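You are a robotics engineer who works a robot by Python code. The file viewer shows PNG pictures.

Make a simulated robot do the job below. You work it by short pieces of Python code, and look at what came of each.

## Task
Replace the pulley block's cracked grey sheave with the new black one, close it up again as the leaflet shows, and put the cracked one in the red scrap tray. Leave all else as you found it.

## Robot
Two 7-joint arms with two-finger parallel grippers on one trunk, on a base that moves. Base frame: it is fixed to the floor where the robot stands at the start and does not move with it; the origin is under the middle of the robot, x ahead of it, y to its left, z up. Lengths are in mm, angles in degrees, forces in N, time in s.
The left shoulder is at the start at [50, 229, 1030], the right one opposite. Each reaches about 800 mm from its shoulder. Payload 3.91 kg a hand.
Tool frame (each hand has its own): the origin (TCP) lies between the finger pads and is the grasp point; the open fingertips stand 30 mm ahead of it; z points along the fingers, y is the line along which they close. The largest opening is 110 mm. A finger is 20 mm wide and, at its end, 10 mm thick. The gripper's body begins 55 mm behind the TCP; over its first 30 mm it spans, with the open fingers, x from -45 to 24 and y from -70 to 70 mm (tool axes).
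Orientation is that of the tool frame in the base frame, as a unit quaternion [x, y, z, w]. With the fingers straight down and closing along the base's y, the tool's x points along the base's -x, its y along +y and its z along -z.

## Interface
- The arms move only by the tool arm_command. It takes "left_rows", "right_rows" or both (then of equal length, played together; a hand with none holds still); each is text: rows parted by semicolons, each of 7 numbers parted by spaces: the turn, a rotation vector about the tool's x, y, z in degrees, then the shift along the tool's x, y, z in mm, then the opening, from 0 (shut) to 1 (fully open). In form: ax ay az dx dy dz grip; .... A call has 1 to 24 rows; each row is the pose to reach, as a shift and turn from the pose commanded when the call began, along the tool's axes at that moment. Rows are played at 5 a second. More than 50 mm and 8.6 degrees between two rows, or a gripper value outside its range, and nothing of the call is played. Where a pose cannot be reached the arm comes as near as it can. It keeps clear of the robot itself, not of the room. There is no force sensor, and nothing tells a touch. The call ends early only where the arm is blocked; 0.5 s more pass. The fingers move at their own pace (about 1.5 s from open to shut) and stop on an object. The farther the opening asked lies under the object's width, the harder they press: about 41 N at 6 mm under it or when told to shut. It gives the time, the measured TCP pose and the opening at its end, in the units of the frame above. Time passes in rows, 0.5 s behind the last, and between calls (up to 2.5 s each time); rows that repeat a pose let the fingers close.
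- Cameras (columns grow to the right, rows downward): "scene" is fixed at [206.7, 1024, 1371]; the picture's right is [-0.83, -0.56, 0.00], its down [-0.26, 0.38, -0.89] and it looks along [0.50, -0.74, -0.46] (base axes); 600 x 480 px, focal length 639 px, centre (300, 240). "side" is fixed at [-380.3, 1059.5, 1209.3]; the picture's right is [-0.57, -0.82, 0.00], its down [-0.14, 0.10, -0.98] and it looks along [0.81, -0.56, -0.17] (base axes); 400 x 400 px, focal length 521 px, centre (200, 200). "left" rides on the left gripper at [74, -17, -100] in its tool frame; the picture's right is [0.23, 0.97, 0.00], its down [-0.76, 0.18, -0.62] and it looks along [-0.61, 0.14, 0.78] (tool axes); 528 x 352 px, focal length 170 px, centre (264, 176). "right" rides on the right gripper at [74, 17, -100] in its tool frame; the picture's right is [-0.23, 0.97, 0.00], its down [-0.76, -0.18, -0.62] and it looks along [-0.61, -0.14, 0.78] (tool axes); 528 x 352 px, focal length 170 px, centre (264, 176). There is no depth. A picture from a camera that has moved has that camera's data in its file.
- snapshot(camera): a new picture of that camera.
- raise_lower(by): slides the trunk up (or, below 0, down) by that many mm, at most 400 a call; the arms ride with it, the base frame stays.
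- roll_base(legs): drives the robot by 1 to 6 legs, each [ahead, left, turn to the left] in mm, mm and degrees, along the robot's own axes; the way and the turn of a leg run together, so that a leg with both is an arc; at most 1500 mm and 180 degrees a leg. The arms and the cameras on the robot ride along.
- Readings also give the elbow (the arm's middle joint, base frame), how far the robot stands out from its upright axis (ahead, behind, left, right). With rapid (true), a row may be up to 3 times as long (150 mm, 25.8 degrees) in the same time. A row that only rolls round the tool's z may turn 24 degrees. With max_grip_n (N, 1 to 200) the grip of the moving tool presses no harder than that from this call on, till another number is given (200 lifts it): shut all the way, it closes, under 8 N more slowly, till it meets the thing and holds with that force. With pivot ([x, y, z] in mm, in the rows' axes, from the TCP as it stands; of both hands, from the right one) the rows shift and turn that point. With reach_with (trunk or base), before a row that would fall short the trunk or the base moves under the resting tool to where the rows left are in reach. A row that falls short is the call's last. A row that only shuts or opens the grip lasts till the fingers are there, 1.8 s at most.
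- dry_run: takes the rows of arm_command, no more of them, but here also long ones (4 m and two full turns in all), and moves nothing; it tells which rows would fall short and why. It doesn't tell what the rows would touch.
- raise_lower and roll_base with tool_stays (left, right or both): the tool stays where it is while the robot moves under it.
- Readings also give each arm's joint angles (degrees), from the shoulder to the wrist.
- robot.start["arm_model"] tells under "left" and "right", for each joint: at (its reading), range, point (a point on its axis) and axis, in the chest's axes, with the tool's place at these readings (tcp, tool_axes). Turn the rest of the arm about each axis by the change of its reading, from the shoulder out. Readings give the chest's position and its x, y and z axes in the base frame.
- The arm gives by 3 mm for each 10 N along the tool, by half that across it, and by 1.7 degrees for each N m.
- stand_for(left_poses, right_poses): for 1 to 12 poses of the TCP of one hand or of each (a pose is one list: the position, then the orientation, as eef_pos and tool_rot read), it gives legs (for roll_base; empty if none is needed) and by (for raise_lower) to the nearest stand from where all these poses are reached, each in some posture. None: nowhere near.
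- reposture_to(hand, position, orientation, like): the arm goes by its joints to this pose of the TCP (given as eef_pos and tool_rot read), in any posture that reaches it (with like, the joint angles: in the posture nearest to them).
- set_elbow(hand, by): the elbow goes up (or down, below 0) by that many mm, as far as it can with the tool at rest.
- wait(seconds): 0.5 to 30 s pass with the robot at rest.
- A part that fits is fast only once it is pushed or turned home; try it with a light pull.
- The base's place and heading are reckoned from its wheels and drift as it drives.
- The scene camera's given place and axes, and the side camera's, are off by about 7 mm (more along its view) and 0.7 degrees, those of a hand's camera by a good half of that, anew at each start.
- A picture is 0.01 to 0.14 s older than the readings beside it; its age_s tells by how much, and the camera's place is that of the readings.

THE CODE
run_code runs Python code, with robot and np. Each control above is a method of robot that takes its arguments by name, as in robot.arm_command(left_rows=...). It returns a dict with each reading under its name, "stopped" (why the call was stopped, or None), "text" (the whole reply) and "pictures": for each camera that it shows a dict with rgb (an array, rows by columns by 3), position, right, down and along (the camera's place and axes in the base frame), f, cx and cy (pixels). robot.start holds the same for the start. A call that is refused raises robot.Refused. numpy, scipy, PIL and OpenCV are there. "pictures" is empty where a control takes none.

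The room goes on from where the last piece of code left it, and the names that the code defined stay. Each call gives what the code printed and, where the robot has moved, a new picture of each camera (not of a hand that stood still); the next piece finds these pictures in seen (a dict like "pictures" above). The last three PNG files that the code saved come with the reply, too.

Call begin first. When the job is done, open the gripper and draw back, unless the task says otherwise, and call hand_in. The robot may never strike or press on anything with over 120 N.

Request:
begin()

```text
The code runs in /workdir/runs/start0.
t: 0.0
left_eef_pos: [335.2, 434.4, 1120.0]
left_tool_rot: [0.0, 1.0, 0.0, 0.0]
left_grip_width: 109.9
left_joint angles: [3.4, 122.3, 20.4, 92.9, 125.5, -108.8, 14.0]
left_elbow: [55.0, 489.4, 1201.4]
right_eef_pos: [350.5, 41.8, 1137.3]
right_tool_rot: [0.0, 1.0, 0.0, 0.0]
right_grip_width: 110.2
right_joint angles: [120.2, 2.7, -69.7, 77.2, -62.5, 115.2, -93.7]
right_elbow: [317.0, -224.9, 1189.3]
trunk travel left (down, up): [-250.0, 253.0]
robot x, y, heading: [-0.3, -4.2, -0.0]
stands out: [396.0, 295.0, 555.0, 295.0]
chest position: [0.1, -0.3, 1030.5]
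chest axes: [[1.0, 0.0, 0.0], [0.0, 1.0, 0.0], [0.0, 0.0, 1.0]]
at 0 s; pictures: scene, right, left, side
```

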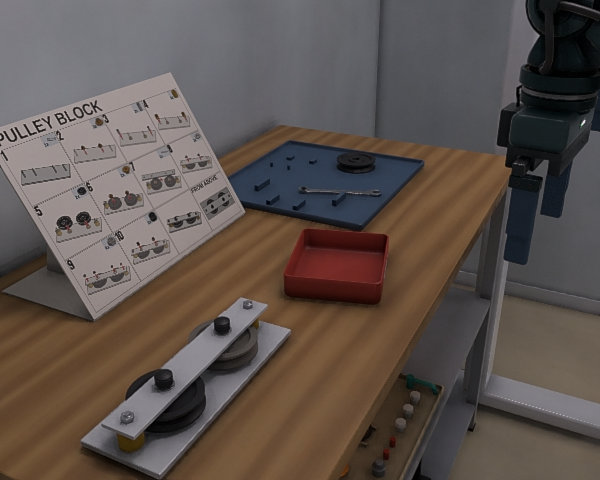

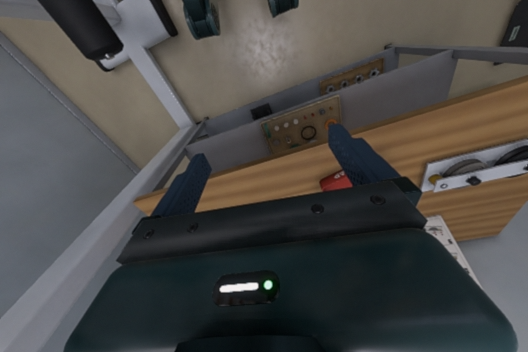

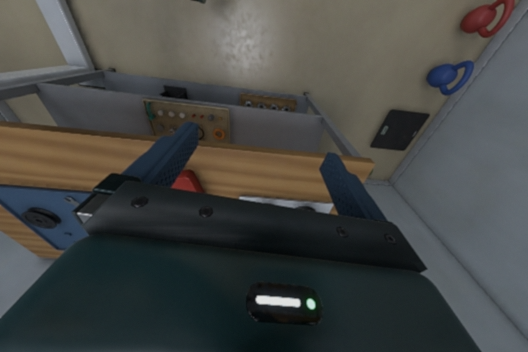

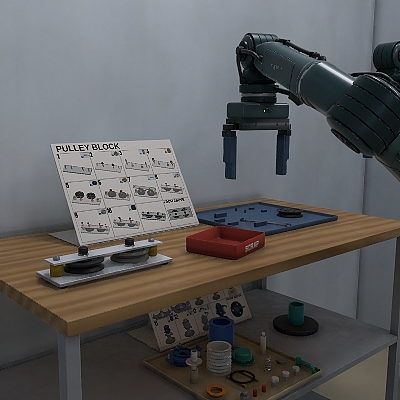

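```python
import numpy as np, cv2, os
from PIL import Image
print(os.getcwd())
print(robot.start.keys())
print(robot.start['text'] if 'text' in robot.start else '')
print(robot.start['arm_model'])
P=robot.start['pictures']
for k,v in P.items():
    print(k,{a:(b if a!='rgb' else b.shape) for a,b in v.items()})
def up(img,box,s,name):
    x0,y0,x1,y1=box
    im=Image.fromarray(img[y0:y1,x0:x1]).resize((int((x1-x0)*s),int((y1-y0)*s)),Image.LANCZOS)
    im.save(name)
up(P['scene']['rgb'],(0,60,260,330),4,'a.png')
up(P['scene']['rgb'],(60,280,310,480),4,'b.png')
up(P['scene']['rgb'],(210,120,440,310),4,'c.png')
```

```text
/workdir/runs/start0
dict_keys(['stopped', 'text', 't', 'left_eef_pos', 'left_tool_rot', 'left_grip_width', 'left_joint angles', 'left_elbow', 'right_eef_pos', 'right_tool_rot', 'right_grip_width', 'right_joint angles', 'right_elbow', 'trunk travel left (down, up)', 'robot x, y, heading', 'stands out', 'chest position', 'chest axes', 'pictures', 'arm_model'])
t: 0.0
left_eef_pos: [335.2, 434.4, 1120.0]
left_tool_rot: [0.0, 1.0, 0.0, 0.0]
left_grip_width: 109.9
left_joint angles: [3.4, 122.3, 20.4, 92.9, 125.5, -108.8, 14.0]
left_elbow: [55.0, 489.4, 1201.4]
right_eef_pos: [350.5, 41.8, 1137.3]
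right_tool_rot: [0.0, 1.0, 0.0, 0.0]
right_grip_width: 110.2
right_joint angles: [120.2, 2.7, -69.7, 77.2, -62.5, 115.2, -93.7]
right_elbow: [317.0, -224.9, 1189.3]
trunk travel left (down, up): [-250.0, 253.0]
robot x, y, heading: [-0.3, -4.2, -0.0]
stands out: [396.0, 295.0, 555.0, 295.0]
chest position: [0.1, -0.3, 1030.5]
chest axes: [[1.0, 0.0, 0.0], [0.0, 1.0, 0.0], [0.0, 0.0, 1.0]]
{'left': {'at': [3.36, 122.26, 20.44, 92.94, 125.52, -108.78, 14.02], 'range': [[-66.0, 170.0], [-23.0, 147.0], [-147.0, 147.0], [2.0, 144.0], [-164.0, 164.0], [-115.0, 115.0], [-172.0, 172.0]], 'point': [[50.0, 164.6, 0.0], [50.0, 229.0, 0.0], [47.1, 307.6, 49.6], [58.7, 487.4, 172.2], [147.1, 482.1, 214.1], [334.5, 435.3, 279.8], [334.5, 435.3, 224.8]], 'axis': [[0.0, -1.0, 0.0], [0.9983, 0.0, 0.0587], [0.0313, -0.8457, -0.5328], [0.3951, 0.5001, -0.7706], [-0.9185, 0.2294, -0.322], [-0.2424, -0.9702, 0.0001], [0.0, 0.0001, 1.0]], 'slides': [False, False, False, False, False, False, False], 'tcp': [334.5, 435.3, 89.8], 'tool_axes': [[-1.0, 0.0, 0.0], [0.0, 1.0, -0.0001], [0.0, -0.0001, -1.0]]}, 'right': {'at': [120.16, 2.7, -69.71, 77.21, -62.49, 115.16, -93.71], 'range': [[-66.0, 170.0], [-23.0, 147.0], [-147.0, 147.0], [2.0, 144.0], [-164.0, 164.0], [-115.0, 115.0], [-172.0, 172.0]], 'point': [[50.0, -164.6, 0.0], [50.0, -229.0, 0.0], [130.3, -233.4, 46.7], [315.0, -224.9, 162.0], [338.1, -143.2, 211.2], [350.0, 41.0, 297.9], [350.0, 41.0, 242.9]], 'axis': [[0.0, -1.0, 0.0], [0.5024, 0.0, -0.8647], [0.8637, -0.0471, 0.5018], [-0.4853, -0.3465, 0.8028], [0.0586, 0.9032, 0.4252], [-0.9979, 0.0647, 0.0001], [-0.0001, 0.0, -1.0]], 'slides': [False, False, False, False, False, False, False], 'tcp': [350.0, 41.0, 107.9], 'tool_axes': [[-1.0, 0.0, 0.0001], [0.0, 1.0, 0.0], [-0.0001, 0.0, -1.0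]]}}
scene {'position': array([ 206.7, 1024. , 1371. ]), 'right': array([-0.8264, -0.563 ,  0.    ]), 'down': array([-0.2572,  0.3775, -0.8896]), 'along': array([ 0.5009, -0.7352, -0.4567]), 'f': 639.4, 'cx': 300.0, 'cy': 240.0, 'age_s': 0.101, 'rgb': (480, 600, 3)}
right {'position': array([ 277.7,   58.6, 1238.3]), 'right': array([2.273e-01, 9.738e-01, 4.000e-04]), 'down': array([ 0.7633, -0.1784,  0.621 ]), 'along': array([ 0.6048, -0.1409, -0.7838]), 'f': 170.2, 'cx': 264.0, 'cy': 176.0, 'age_s': 0.089, 'rgb': (352, 528, 3)}
left {'position': array([ 261. ,  416.6, 1219.1]), 'right': array([-2.272e-01,  9.739e-01, -2.000e-04]), 'down': array([0.7617, 0.1778, 0.6231]), 'along': array([ 0.6068,  0.1414, -0.7822]), 'f': 170.2, 'cx': 264.0, 'cy': 176.0, 'age_s': 0.091, 'rgb': (352, 528, 3)}
side {'position': array([-380.3, 1059.5, 1209.3]), 'right': array([-0.5669, -0.8238,  0.    ]), 'down': array([-0.1435,  0.0988, -0.9847]), 'along': array([ 0.8112, -0.5582, -0.1742]), 'f': 520.7, 'cx': 200.0, 'cy': 200.0, 'age_s': 0.112, 'rgb': (400, 400, 3)}
at 0 s; pictures: a.png, b.png, c.png
```

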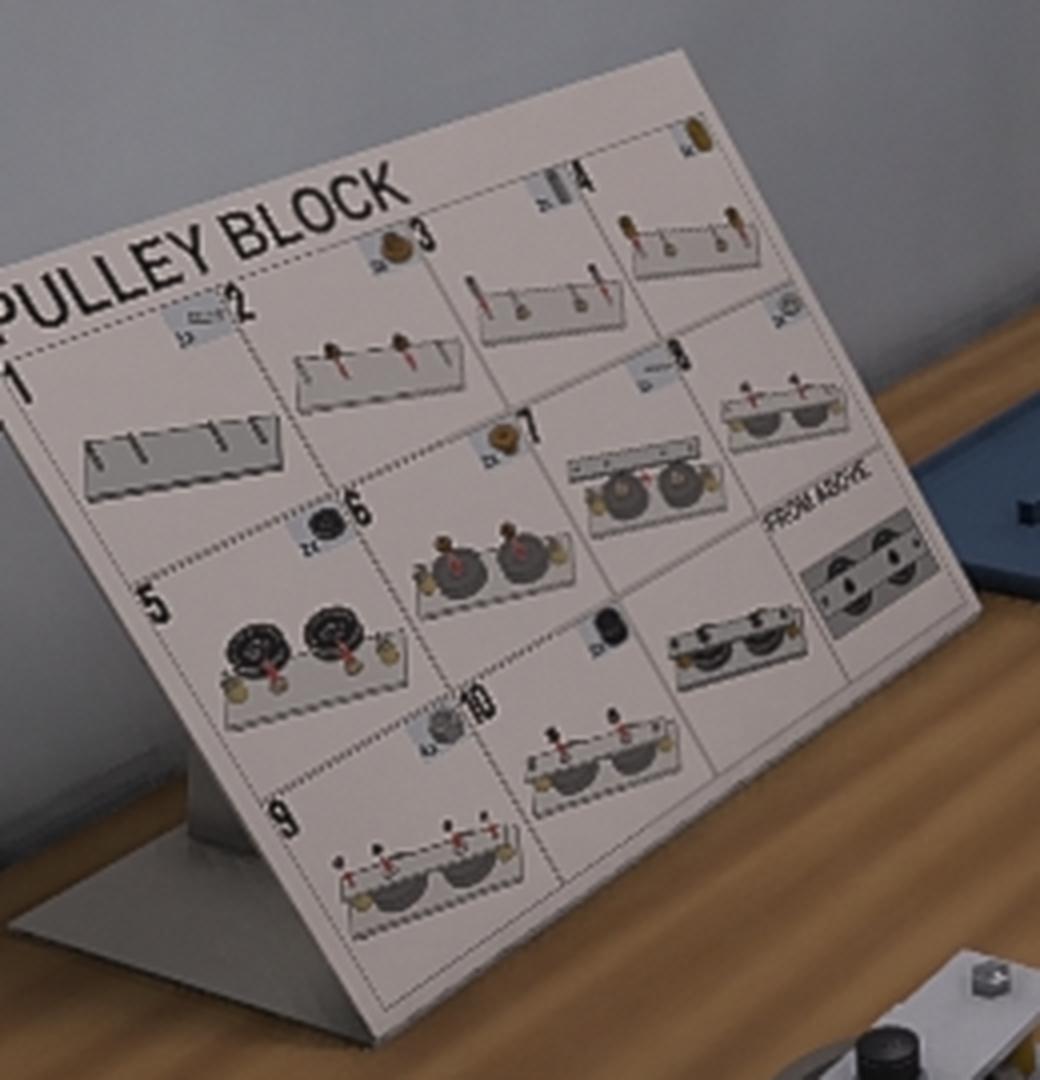

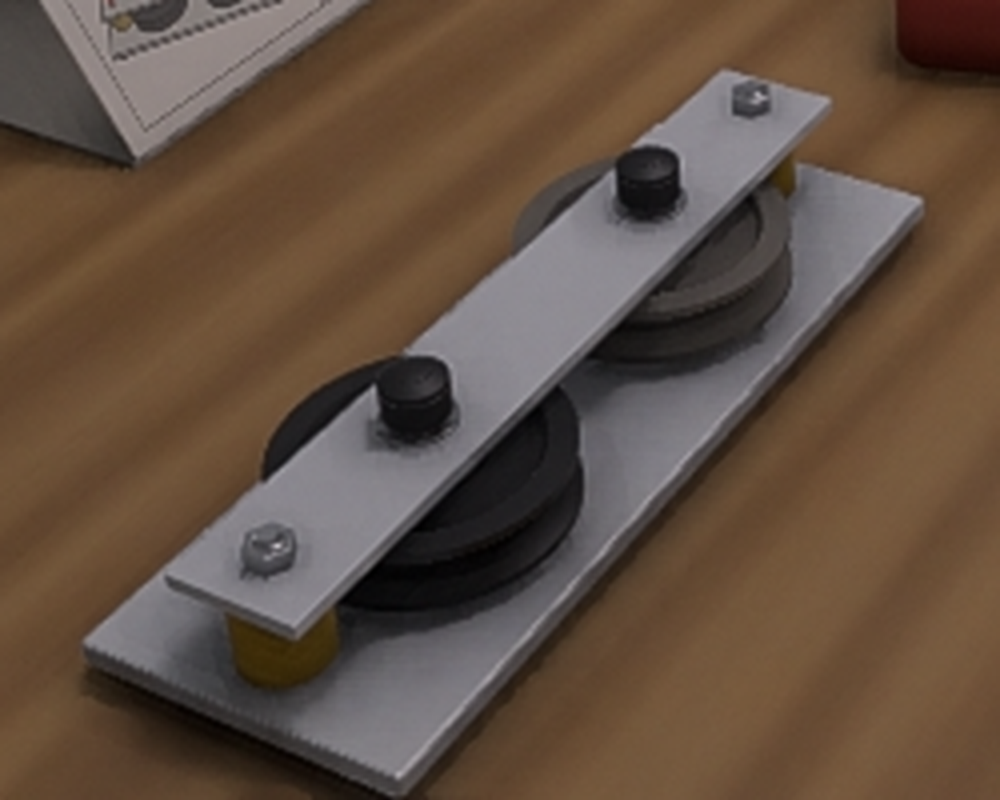

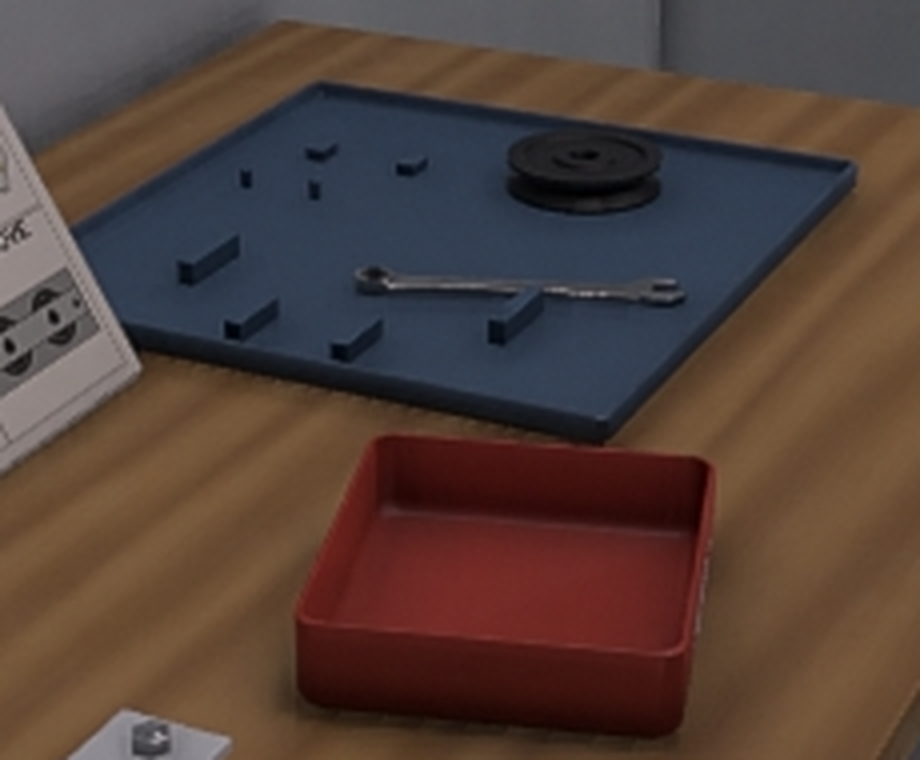

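```python
from scipy.spatial.transform import Rotation as Rot
np.set_printoptions(precision=2,suppress=True,linewidth=160)
def ray(c,u,v):
    d=np.array(c['along'])+np.array(c['right'])*(u-c['cx'])/c['f']+np.array(c['down'])*(v-c['cy'])/c['f']
    return np.array(c['position'],float),d/np.linalg.norm(d)
def onz(c,u,v,z):
    o,d=ray(c,u,v); return o+d*(z-o[2])/d[2]
def proj(c,p):
    q=np.array(p,float)-c['position']
    z=q@c['along']
    return np.stack([c['cx']+c['f']*(q@c['right'])/z,c['cy']+c['f']*(q@c['down'])/z],-1)
def tri(obs):
    A=np.zeros((3,3));b=np.zeros(3);rs=[]
    for c,u,v in obs:
        o,d=ray(c,u,v);M=np.eye(3)-np.outer(d,d);A+=M;b+=M@o;rs.append((o,M))
    p=np.linalg.solve(A,b)
    return p,[float(np.linalg.norm(M@(p-o))) for o,M in rs]
up(P['side']['rgb'],(20,130,220,310),5,'a.png')
up(P['side']['rgb'],(170,180,400,300),5,'b.png')
up(P['side']['rgb'],(120,280,340,400),5,'c.png')
```

```text
at 0 s; pictures: a.png, b.png, c.png
```

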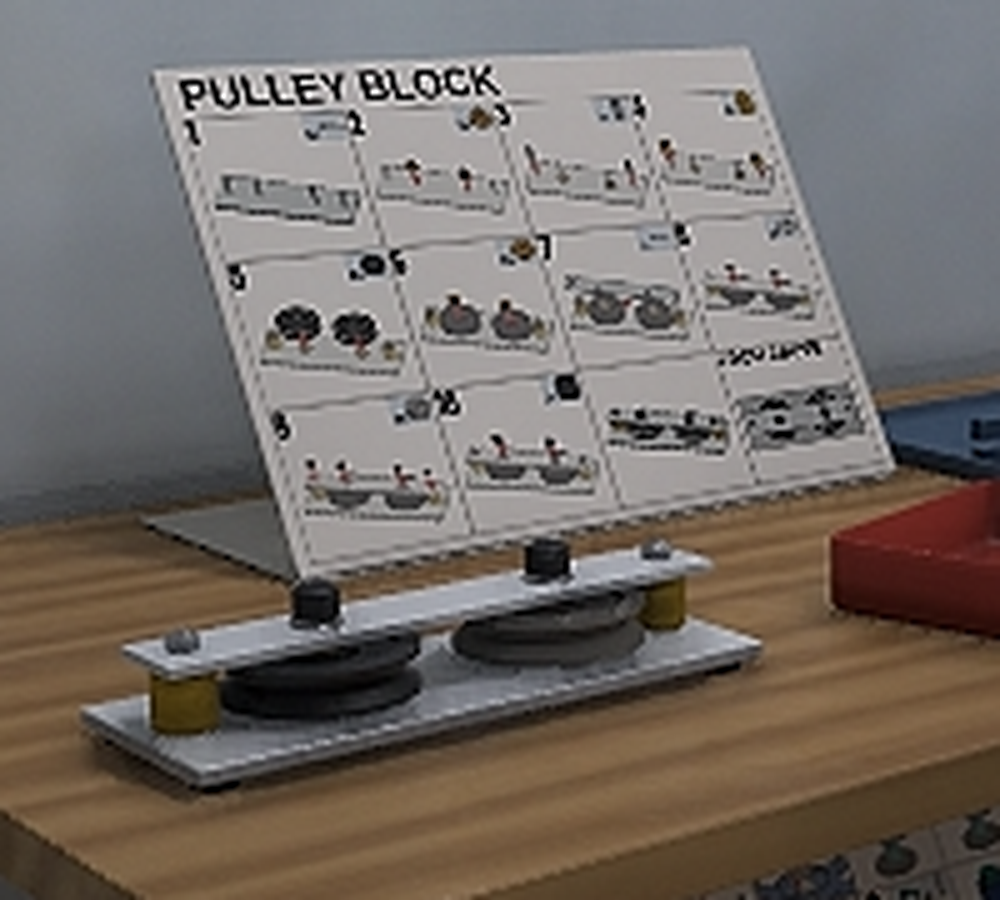

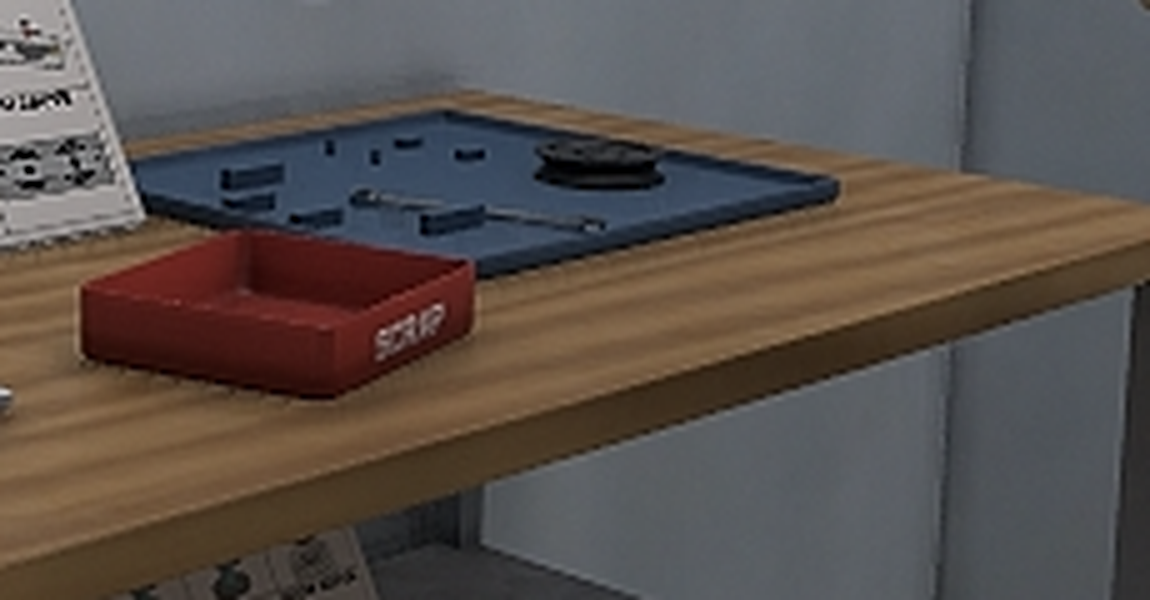

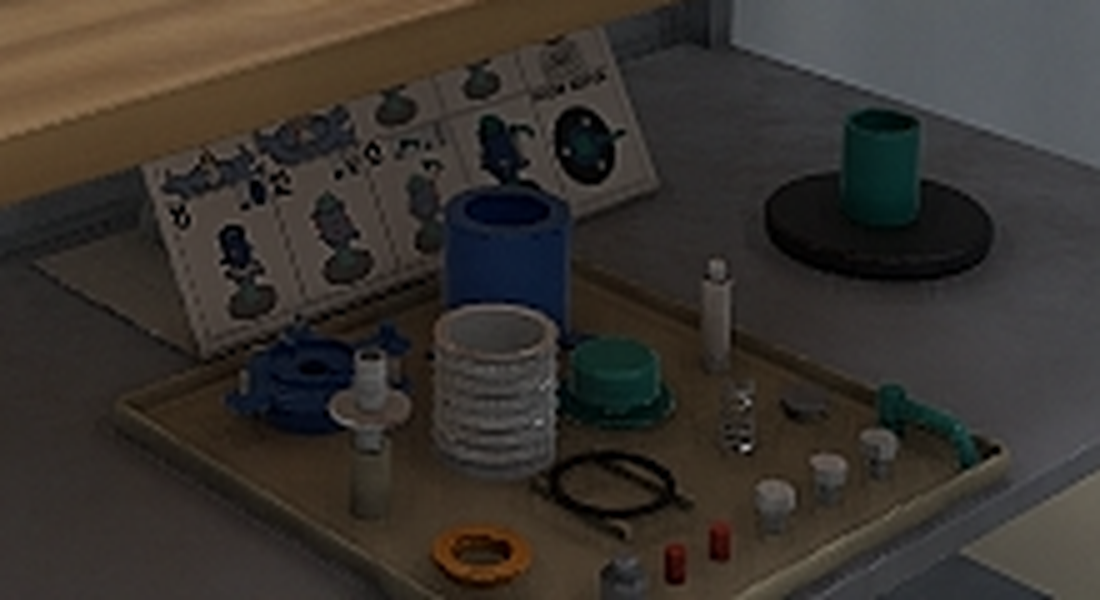

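```python
S=P['scene'];D=P['side']
def sb(u,v): return (S,60+u/4-.5,280+v/4-.5)
def sc(u,v): return (S,210+u/4-.5,120+v/4-.5)
def sa(u,v): return (S,u/4-.5,60+v/4-.5)
def da(u,v): return (D,20+u/5-.5,130+v/5-.5)
def db(u,v): return (D,170+u/5-.5,180+v/5-.5)
for n,o in dict(nutL=[sb(268,543),da(181,636)],capL=[sb(414,375),da(316,585)],capR=[sb(648,163),da(547,543)],nutR=[sb(751,95),da(656,545)],
  baseNL=[sb(400,780),da(200,772)],baseFL=[sb(85,645),da(82,710)],baseNR=[sb(922,200),da(762,645)],
  topNL=[sb(295,630),da(165,668)],topFL=[sb(167,578),da(122,648)],topNR=[sb(830,98),da(713,564)],
  leafBL=[sa(378,1043),da(300,582)],leafBR=[sa(983,610),da(895,467)],leafTR=[sa(682,48),da(748,47)],
  sheave=[sc(585,155),db(600,148)],matNR=[sc(855,163),db(838,182)],matFR=[sc(320,85),db(447,110)],
  ring=[sc(373,275),db(365,196)],open=[sc(665,290),db(593,222)],
  trayNL=[sc(688,650),db(330,328)],trayFL=[sc(298,615),db(82,288)],trayNR=[sc(712,460),db(472,262)],trayFR=[sc(378,437),db(243,232)],
  tableFR=[sc(283,20),db(470,90)]).items():
    print(n,*tri(o))
```

```text
nutL [635.25 715.02 911.14] [4.581657710046955, 4.581657710047128]
capL [642.22 654.18 921.76] [4.03068493040378, 4.030684930404023]
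capR [657.34 538.35 920.28] [3.493762294487401, 3.4937622944874818]
nutR [666.22 477.03 908.92] [3.733593497180804, 3.733593497180563]
baseNL [581.5  727.68 870.96] [5.042199277588083, 5.042199277588152]
baseFL [682.51 742.49 872.04] [5.011534048515473, 5.0115340485153475]
baseNR [619.34 447.02 867.18] [4.627784196227488, 4.627784196227323]
topNL [610.52 729.92 906.54] [5.090354264235222, 5.0903542642350725]
topFL [652.82 733.94 904.82] [4.578658784265575, 4.578658784265817]
topNR [651.66 454.09 900.03] [4.486580177410456, 4.486580177410549]
leafBL [862.31 576.15 862.39] [4.127543948762681, 4.1275439487625185]
leafBR [915.03 171.62 861.82] [2.7337922507977197, 2.7337922507976202]
leafTR [1065.28  185.15 1111.45] [0.686647630841808, 0.6866476308415744]
sheave [ 871.47 -171.52  875.03] [3.3635650367807095, 3.3635650367805585]
matNR [ 754.6  -276.84  860.79] [5.145055858432299, 5.1450558584324115]
matFR [1089.55 -223.67  862.29] [1.9634383699526996, 1.963438369952828]
ring [887.72  18.34 862.71] [4.333635091827402, 4.333635091827487]
open [758.23 -56.65 859.58] [3.668069090407483, 3.6680690904074758]
trayNL [555.79 309.   893.57] [5.623171718622381, 5.6231717186224905]
trayFL [688.2  363.69 892.3 ] [4.421111583512852, 4.421111583512906]
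trayNR [620.28 164.07 892.41] [4.599411874021975, 4.599411874022083]
trayFR [749.74 218.32 890.25] [3.5864348674149897, 3.5864348674147877]
tableFR [1217.26 -360.18  846.92] [2.7506185599934545, 2.750618559993775]
at 0 s; pictures: none, as the robot has not moved
```

```python
for uv in [(505,156),(470,222),(400,352),(335,475)]:
    print('scene',uv,onz(S,*uv,850))
for uv in [(68,322),(200,280),(399,222),(0,281),(0,238)]:
    print('side',uv,onz(D,*uv,850))
up(S['rgb'],(0,0,600,480),2,'a.png')
up(D['rgb'],(0,0,400,400),2.5,'b.png')
up(P['left']['rgb'][::-1,::-1],(0,0,528,352),2,'c.png')
print([m for m in dir(robot) if not m.startswith('_')])
```

```text
scene (505, 156) [ 620.23 -455.92  850.  ]
scene (470, 222) [554.82 -56.87 850.  ]
scene (400, 352) [484.5  380.01 850.  ]
scene (335, 475) [446.79 606.97 850.  ]
side (68, 322) [437.2  770.04 850.  ]
side (200, 280) [490.83 460.07 850.  ]
side (399, 222) [ 599.48 -387.1   850.  ]
side (0, 281) [724.47 811.01 850.  ]
side (0, 238) [1106.87  716.98  850.  ]
['Refused', 'start']
at 0 s; pictures: a.png, b.png, c.png
```

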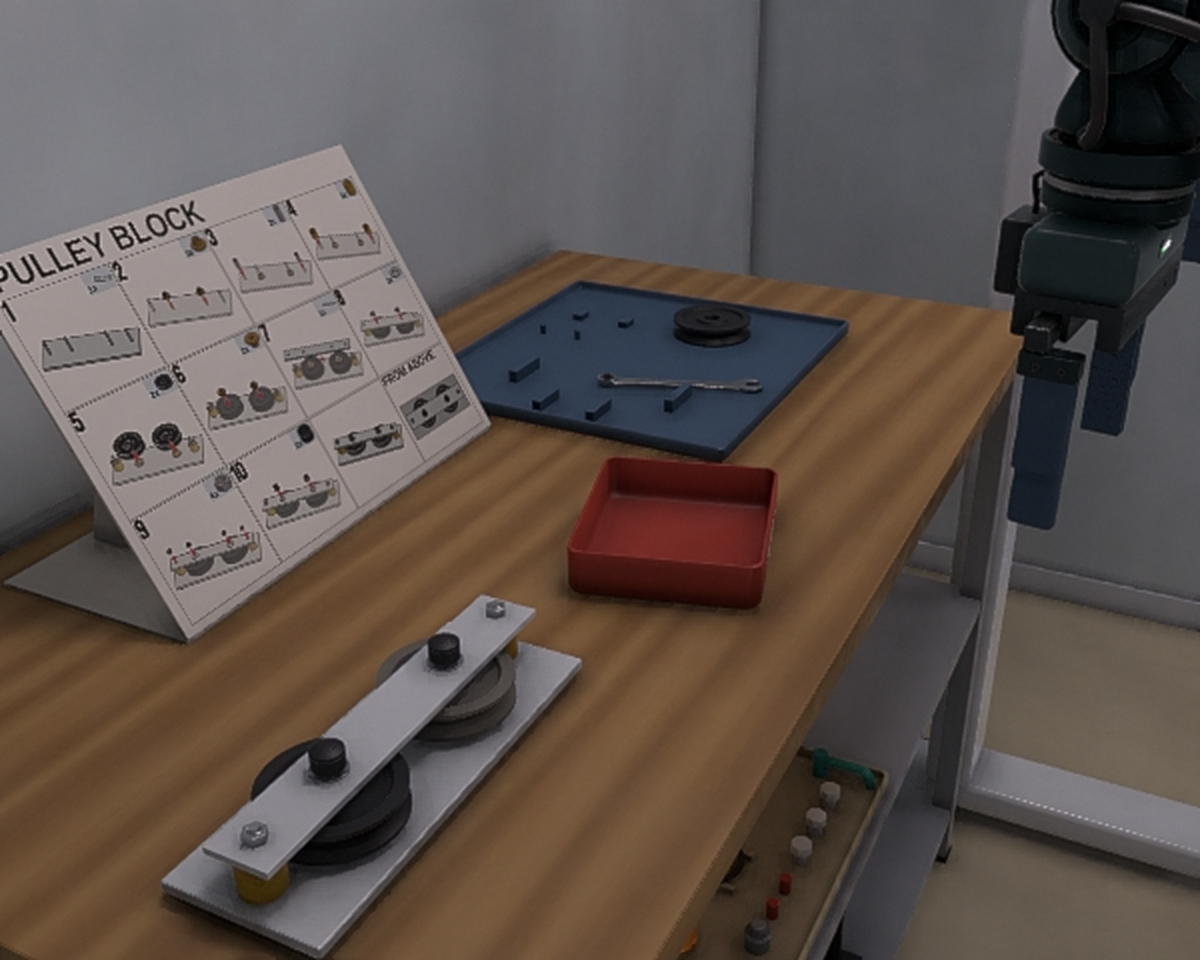

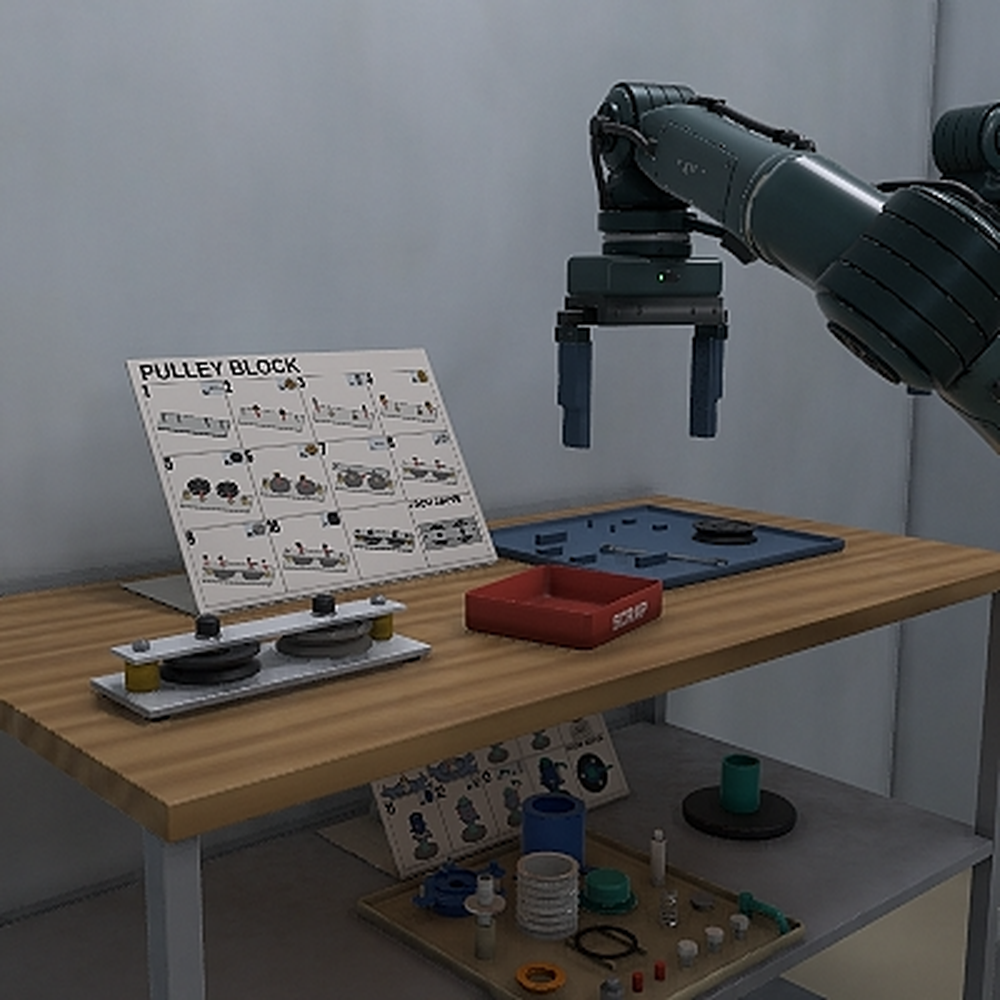

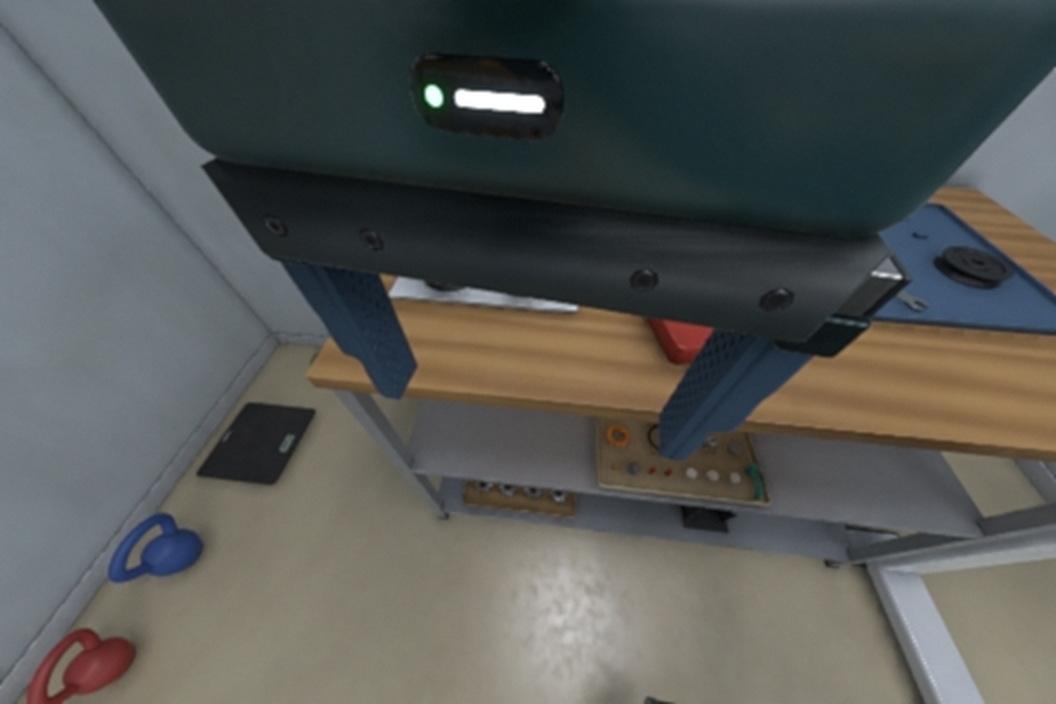

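```python
L=P['left']
for n,uv in dict(red=(480,22),blue=(440,75),scale1=(372,145),scale2=(385,110),leg=(306,94),wall=(500,60),wall2=(390,183)).items():
    print(n,onz(L,*uv,0))
Rr=P['right']
for n,uv in dict(a=(180,125),b=(105,68),c=(178,33),leg=(200,138)).items():
    print(n,onz(Rr,*uv,0))
def Rdown(yaw):
    # fingers down; yaw about base z (deg); yaw 0 => tool x = -x
    return Rot.from_euler('z',yaw,degrees=True)*Rot.from_quat([0,1,0,0])
q=list(Rdown(8).as_quat())
r=robot.stand_for(right_poses=[[635,715,930]+q,[666,477,930]+q,[650,260,920]+q],left_poses=[[635,740,930]+q])
print(r['text'])
```

```text
red [ -74.72 1518.2     0.  ]
blue [ 176.19 1520.17    0.  ]
scale1 [ 701.78 1405.96    0.  ]
scale2 [ 439.47 1327.18    0.  ]
leg [467.96 750.04   0.  ]
wall [  31.38 1800.8     0.  ]
wall2 [1018.07 1817.71    0.  ]
a [ 614.56 -666.51    0.  ]
b [ 181.12 -926.61    0.  ]
c [ 134.15 -399.5     0.  ]
leg [ 746.   -568.53    0.  ]
legs: [[150.0, 675.0, 0.0]]
by: 100.0
at 0 s; pictures: scene, side
```

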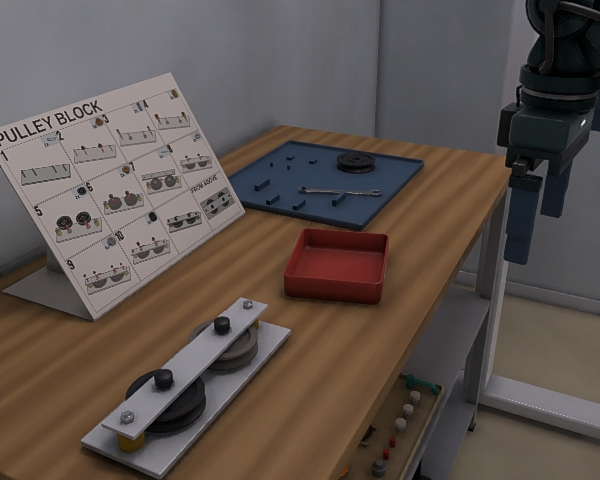

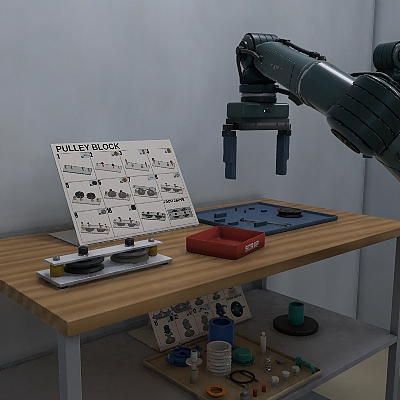

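```python
LOG=[]
CMD={}
GR={'left':1.0,'right':1.0}
last=robot.start
def meas(h,r=None):
    r=r or last
    return np.array(r[h+'_eef_pos'],float),Rot.from_quat(r[h+'_tool_rot'])
def sync(h=None):
    for k in ([h] if h else ['left','right']): CMD[k]=meas(k)
def show(r=None,hs=('left','right')):
    r=r or last
    for h in hs:
        p,R=meas(h,r)
        e=(R*CMD[h][1].inv()).as_rotvec(degrees=True)
        print(h,'p',p,'err',p-CMD[h][0],'rerr',e,'w',r[h+'_grip_width'],'q',r[h+'_joint angles'])
    if r.get('stopped'): print('STOPPED',r['stopped'])
def rowtxt(h,poses):
    p0,R0=CMD[h];out=[];prev=np.zeros(3)
    for p,R,g in poses:
        rv=(R0.inv()*R).as_rotvec(degrees=True)
        n=np.linalg.norm(rv)
        if n>1e-6:
            c=[rv*(1+k*360/n) for k in (-2,-1,0,1)]
            rv=min(c,key=lambda a:np.linalg.norm(a-prev))
        prev=rv
        d=R0.inv().apply(np.array(p)-p0)
        out.append(' '.join('%.4f'%x for x in [*rv,*d,g]))
    return '; '.join(out)
class Stop(Exception): pass
def play(left=None,right=None,strict=True,**kw):
    global last
    d={k:v for k,v in (('left',left),('right',right)) if v}
    n=max(len(v) for v in d.values())
    for k in d: d[k]=list(d[k])+[d[k][-1]]*(n-len(d[k]))
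    for i in range(0,n,24):
        a={k+'_rows':rowtxt(k,v[i:i+24]) for k,v in d.items()}
        r=robot.arm_command(**a,**kw);last=r
        for k,v in d.items():
            p,R,g=v[i:i+24][-1];CMD[k]=(np.array(p,float),R);GR[k]=g
            LOG.append((k,CMD[k],meas(k),r[k+'_joint angles'],r['chest position'],r['t']))
        if r['stopped']:
            print(r['text'])
            for k in d: sync(k)
            if strict: raise Stop(r['stopped'])
            return r
    return r
def seg(a,p=None,R=None,g=None,v=30,w=8,n=None):
    p0,R0,g0=a
    p=p0 if p is None else np.array(p,float);R=R0 if R is None else R;g=g0 if g is None else g
    rv=(R0.inv()*R).as_rotvec()
    if n is None: n=int(max(1,np.ceil(np.linalg.norm(p-p0)/v-1e-9),np.ceil(np.degrees(np.linalg.norm(rv))/w-1e-9)))
    return [(p0+(p-p0)*i/n,R0*Rot.from_rotvec(rv*i/n),g) for i in range(1,n+1)]
def cur(h): return (CMD[h][0].copy(),CMD[h][1],GR[h])
def move(h,p=None,R=None,g=None,v=30,w=8,n=None,hold=0,**kw):
    s=seg(cur(h),p,R,g,v,w,n);s+=[s[-1]]*hold
    return play(**{h:s},**kw)
def rel(h,d,**kw): return move(h,CMD[h][0]+np.array(d,float),**kw)
def grip(h,mm,hold=0,**kw): return move(h,g=float(np.clip(mm/110,0,1)),hold=hold,**kw)
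def dry(h,poses):
    r=robot.dry_run(**{h+'_rows':rowtxt(h,poses)});print(r['text']);return r
def snap(c): 
    r=robot.snapshot(camera=c);return r['pictures'][c]
sync()
last=robot.raise_lower(by=100);print(last['text'])
last=robot.roll_base(legs=[[0,0,8],[225,-90,0]]);print(last['text'])
sync()
```

```text
t: 1.8
left_eef_pos: [335.0, 435.3, 1219.7]
left_tool_rot: [0.0, 1.0, 0.0, 0.0]
left_grip_width: 109.9
left_joint angles: [3.3, 122.4, 20.5, 92.7, 125.6, -108.9, 13.9]
left_elbow: [61.1, 487.6, 1301.7]
right_eef_pos: [350.2, 40.0, 1238.2]
right_tool_rot: [0.0, 1.0, 0.0, 0.0]
right_grip_width: 110.2
right_joint angles: [120.4, 2.7, -69.8, 76.9, -62.3, 115.2, -93.9]
right_elbow: [314.6, -222.9, 1291.9]
trunk travel left (down, up): [-350.0, 153.0]
robot x, y, heading: [-0.3, -4.2, -0.0]
stands out: [395.0, 295.0, 555.0, 295.0]
chest position: [-0.4, 0.1, 1129.0]
chest axes: [[1.0, 0.0, -0.0001], [0.0, 1.0, -0.0001], [0.0001, 0.0001, 1.0]]
t: 4.5
left_eef_pos: [498.9, 423.0, 1219.3]
left_tool_rot: [-0.073, 0.997, -0.001, 0.0]
left_grip_width: 109.9
left_joint angles: [3.3, 122.5, 20.5, 92.6, 125.6, -108.9, 13.9]
left_elbow: [220.1, 430.6, 1302.8]
right_eef_pos: [571.8, 35.0, 1237.7]
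right_tool_rot: [-0.073, 0.997, 0.0, -0.001]
right_grip_width: 110.2
right_joint angles: [120.4, 2.7, -69.8, 76.9, -62.3, 115.2, -93.9]
right_elbow: [574.5, -233.7, 1293.4]
trunk travel left (down, up): [-348.0, 155.0]
robot x, y, heading: [230.9, -55.2, 8.2]
stands out: [395.0, 295.0, 554.0, 295.0]
chest position: [231.2, -57.2, 1129.1]
chest axes: [[0.9893, 0.1462, -0.0003], [-0.1462, 0.9893, 0.0002], [0.0003, -0.0001, 1.0]]
at 4 s; pictures: scene, right, left, side
```

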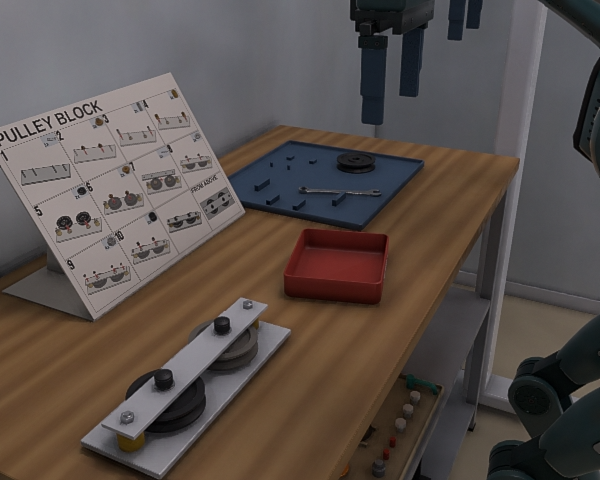

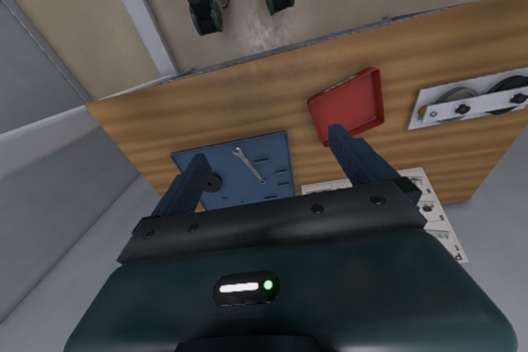

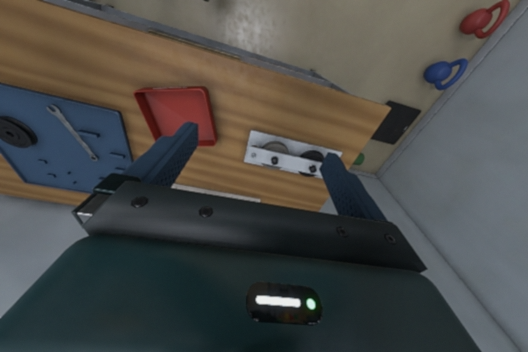

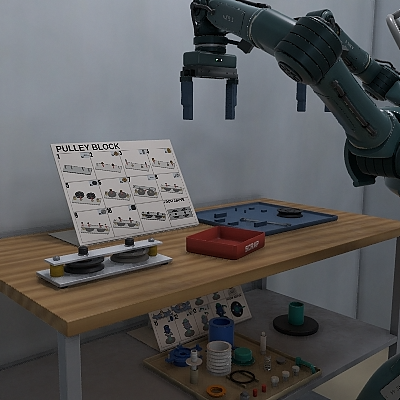

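```python
from PIL import ImageDraw
def topview(c,ctr,z,half=(100,100),s=4,name=None,yaw=0,grid=10,marks=(),gain=1.0,gamma=1.0):
    # image up = +x (rotated by yaw), image left = +y
    H=int(2*half[0]*s);W=int(2*half[1]*s)
    jj,ii=np.meshgrid(np.arange(W),np.arange(H))
    a=(H/2-ii-.5)/s;b=(W/2-jj-.5)/s
    cy,sy=np.cos(np.radians(yaw)),np.sin(np.radians(yaw))
    Pw=np.stack([ctr[0]+cy*a-sy*b,ctr[1]+sy*a+cy*b,np.full(a.shape,float(z))],-1)
    uv=proj(c,Pw)
    im=cv2.remap(c['rgb'],(uv[...,0]-.5).astype(np.float32),(uv[...,1]-.5).astype(np.float32),cv2.INTER_CUBIC)
    im=(255*np.clip(im/255.*gain,0,1)**gamma).astype(np.uint8)
    I=Image.fromarray(im);d=ImageDraw.Draw(I)
    if grid:
        a0=ctr[0] if yaw==0 else 0;b0=ctr[1] if yaw==0 else 0
        for x in np.arange(np.ceil((a0-half[0])/grid)*grid,a0+half[0],grid):
            i=H/2-(x-a0)*s;d.line([(0,i),(8,i)],fill=(255,255,0));d.text((10,i-5),'%d'%x,fill=(255,255,0))
        for y in np.arange(np.ceil((b0-half[1])/grid)*grid,b0+half[1],grid):
            j=W/2-(y-b0)*s;d.line([(j,0),(j,8)],fill=(255,255,0));d.text((j-8,10),'%d'%y,fill=(255,255,0))
    for m in marks:
        dx,dy=m[0]-ctr[0],m[1]-ctr[1];i=H/2-(cy*dx+sy*dy)*s;j=W/2-(-sy*dx+cy*dy)*s
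        d.line([(j-4,i),(j+4,i)],fill=(255,0,0));d.line([(j,i-4),(j,i+4)],fill=(255,0,0))
        for r in m[2:]: d.ellipse([j-r*s,i-r*s,j+r*s,i+r*s],outline=(0,255,0))
    if name: I.save(name)
    return I
dry('right',seg(cur('right'),[810,-130,1010],Rdown(8),n=3))
move('right',[810,-130,1010],Rdown(8));show()
c=snap('right');topview(c,(860,-100),860,(160,180),3,'a.png',grid=20)
```

```text
every row is in reach
left p [ 499.   423.  1219.3] err [0.1 0.  0. ] rerr [0. 0. 0.] w 109.9 q [3.3, 122.4, 20.5, 92.7, 125.6, -108.9, 13.9]
right p [ 810.9 -129.9 1011.3] err [0.9 0.1 1.3] rerr [-0.01  0.11  0.49] w 110.2 q [103.5, 26.0, -99.6, 69.9, -77.4, 90.8, -137.1]
at 8 s; pictures: scene, right, side, a.png
```

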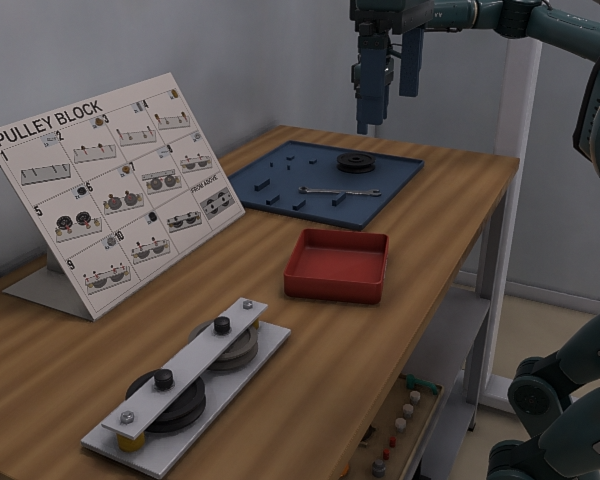

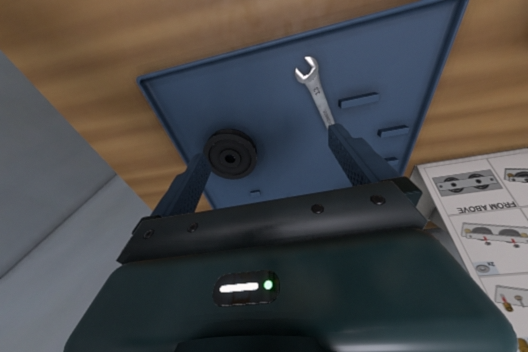

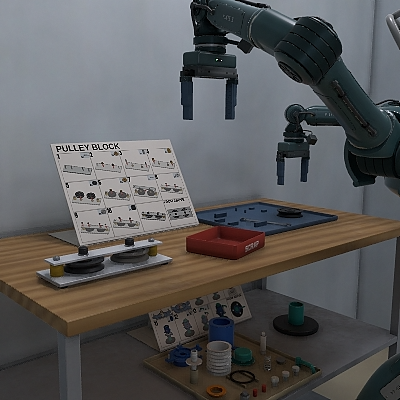

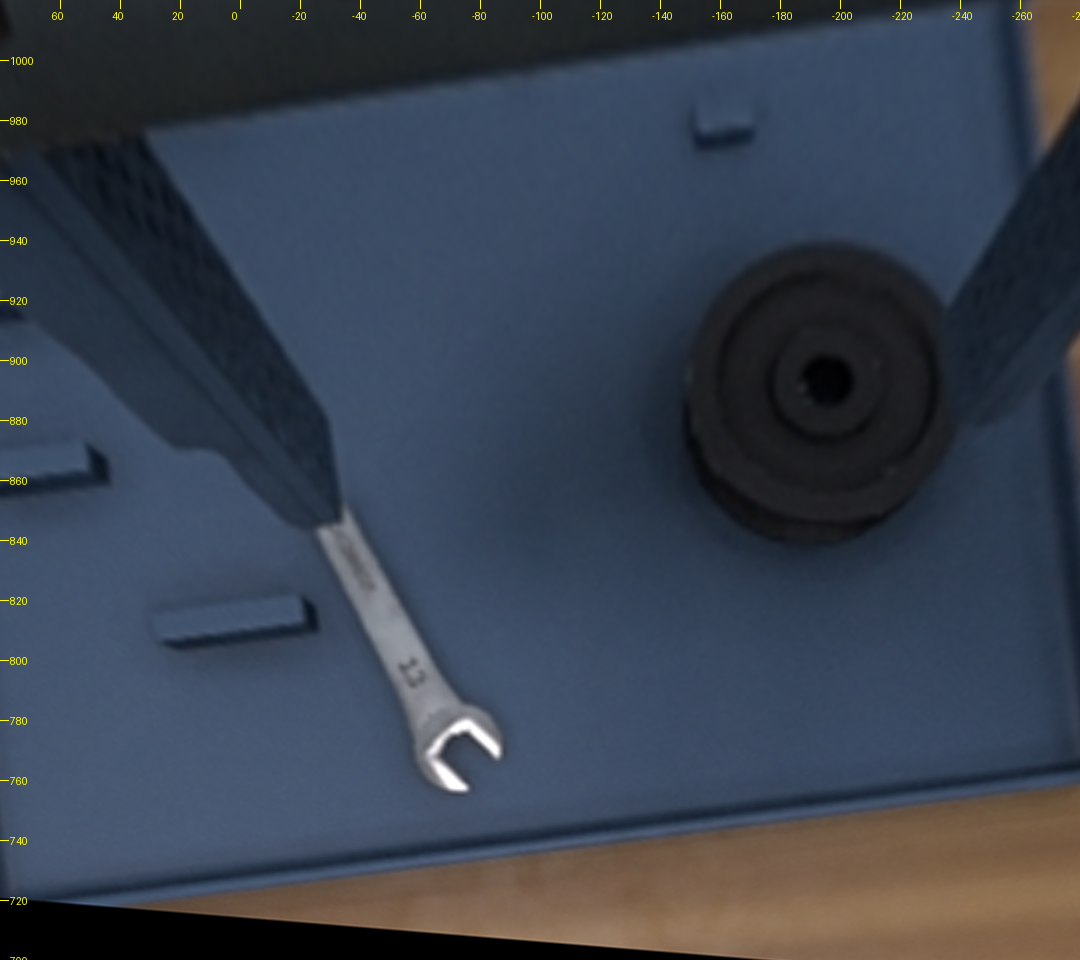

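```python
V=[c]
last=robot.wait(seconds=1);show(hs=['right'])
move('right',[830,-190,980],Rdown(8),hold=1);show(hs=['right']);V.append(snap('right'))
move('right',[872,-186,950],Rdown(8),hold=1);show(hs=['right']);V.append(snap('right'))
ims=[topview(k,(880,-190),875,(70,70),4,grid=20,gain=2) for k in V]
def sheet(ims,name,cols=None):
    cols=cols or len(ims);rows=-(-len(ims)//cols)
    w=max(i.size[0] for i in ims);h=max(i.size[1] for i in ims)
    I=Image.new('RGB',(w*cols,h*rows))
    for k,i in enumerate(ims): I.paste(i,((k%cols)*w,(k//cols)*h))
    I.save(name)
sheet(ims,'a.png')
```

```text
right p [ 810.8 -129.9 1011.2] err [0.8 0.1 1.2] rerr [-0.    0.   -0.09] w 110.2 q [103.5, 26.0, -99.7, 69.9, -77.3, 90.8, -136.6]
right p [ 831.  -190.3  981.2] err [ 1.  -0.3  1.2] rerr [-0.   -0.   -0.09] w 110.2 q [100.5, 32.4, -100.6, 68.8, -79.9, 88.6, -144.0]
right p [ 872.5 -187.   951.5] err [ 0.5 -1.   1.5] rerr [-0.01  0.11 -0.09] w 110.2 q [95.9, 24.4, -100.7, 51.9, -80.6, 87.0, -152.9]
at 11 s; pictures: scene, right, side, a.png
```

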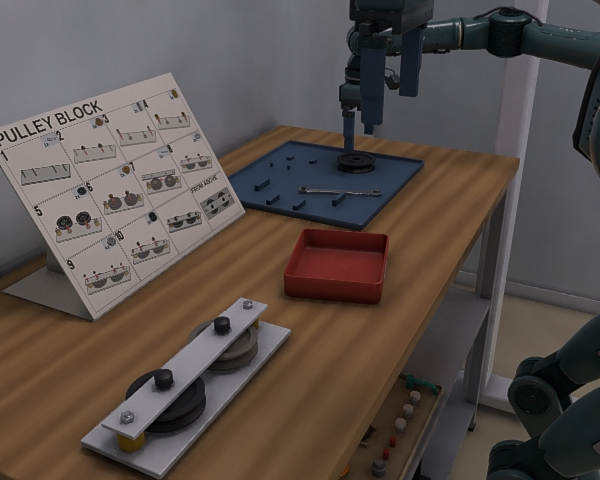

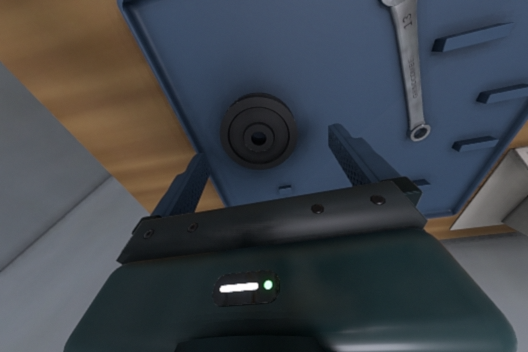

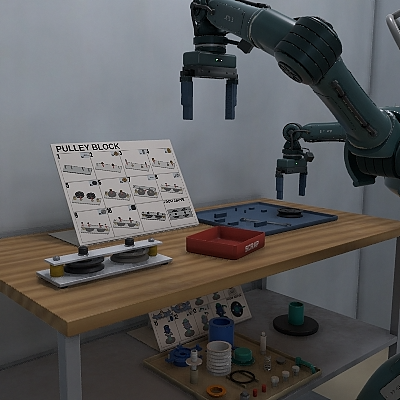

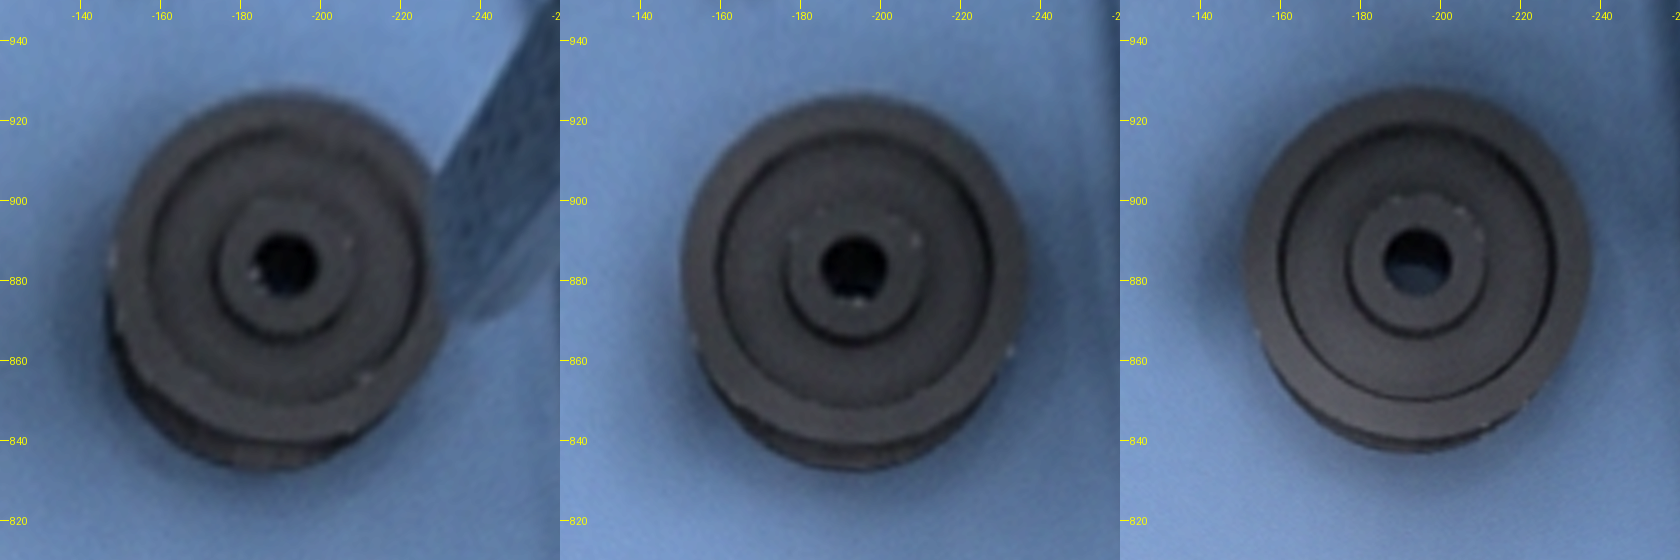

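```python
def shot(h):
    c=snap(h);c=dict(c);c['cmd']=(CMD[h][0].copy(),CMD[h][1]);c['meas']=meas(h);c['hand']=h;c['w']=last[h+'_grip_width'];c['q']=last[h+'_joint angles'];return c
def Rt(yaw,pitch=0,roll=0):
    # pitch>0: fingers lean forward (away from camera side); roll about tool x
    return Rdown(yaw)*Rot.from_euler('y',-pitch,degrees=True)*Rot.from_euler('x',roll,degrees=True)
print(Rt(0,20).apply([0,0,1]))
CAL=[shot('right')]
poses=[([850,-120,950],Rt(8)),([830,-60,950],Rt(20)),([800,-100,950],Rt(0,20)),([840,-120,1000],Rt(-20,10)),([840,-100,950],Rt(-50)),([840,-140,950],Rt(-85)),([830,-60,970],Rt(-85,15)),([830,-120,955],Rt(-130)),([820,-120,960],Rt(-170))]
st=cur('right');pl=[]
for p,R in poses:
    pl+=seg(st,p,R,n=1);st=pl[-1]
dry('right',pl)
```

```text
[ 0.34  0.   -0.94]
every row is in reach
at 11 s; pictures: scene, side
```

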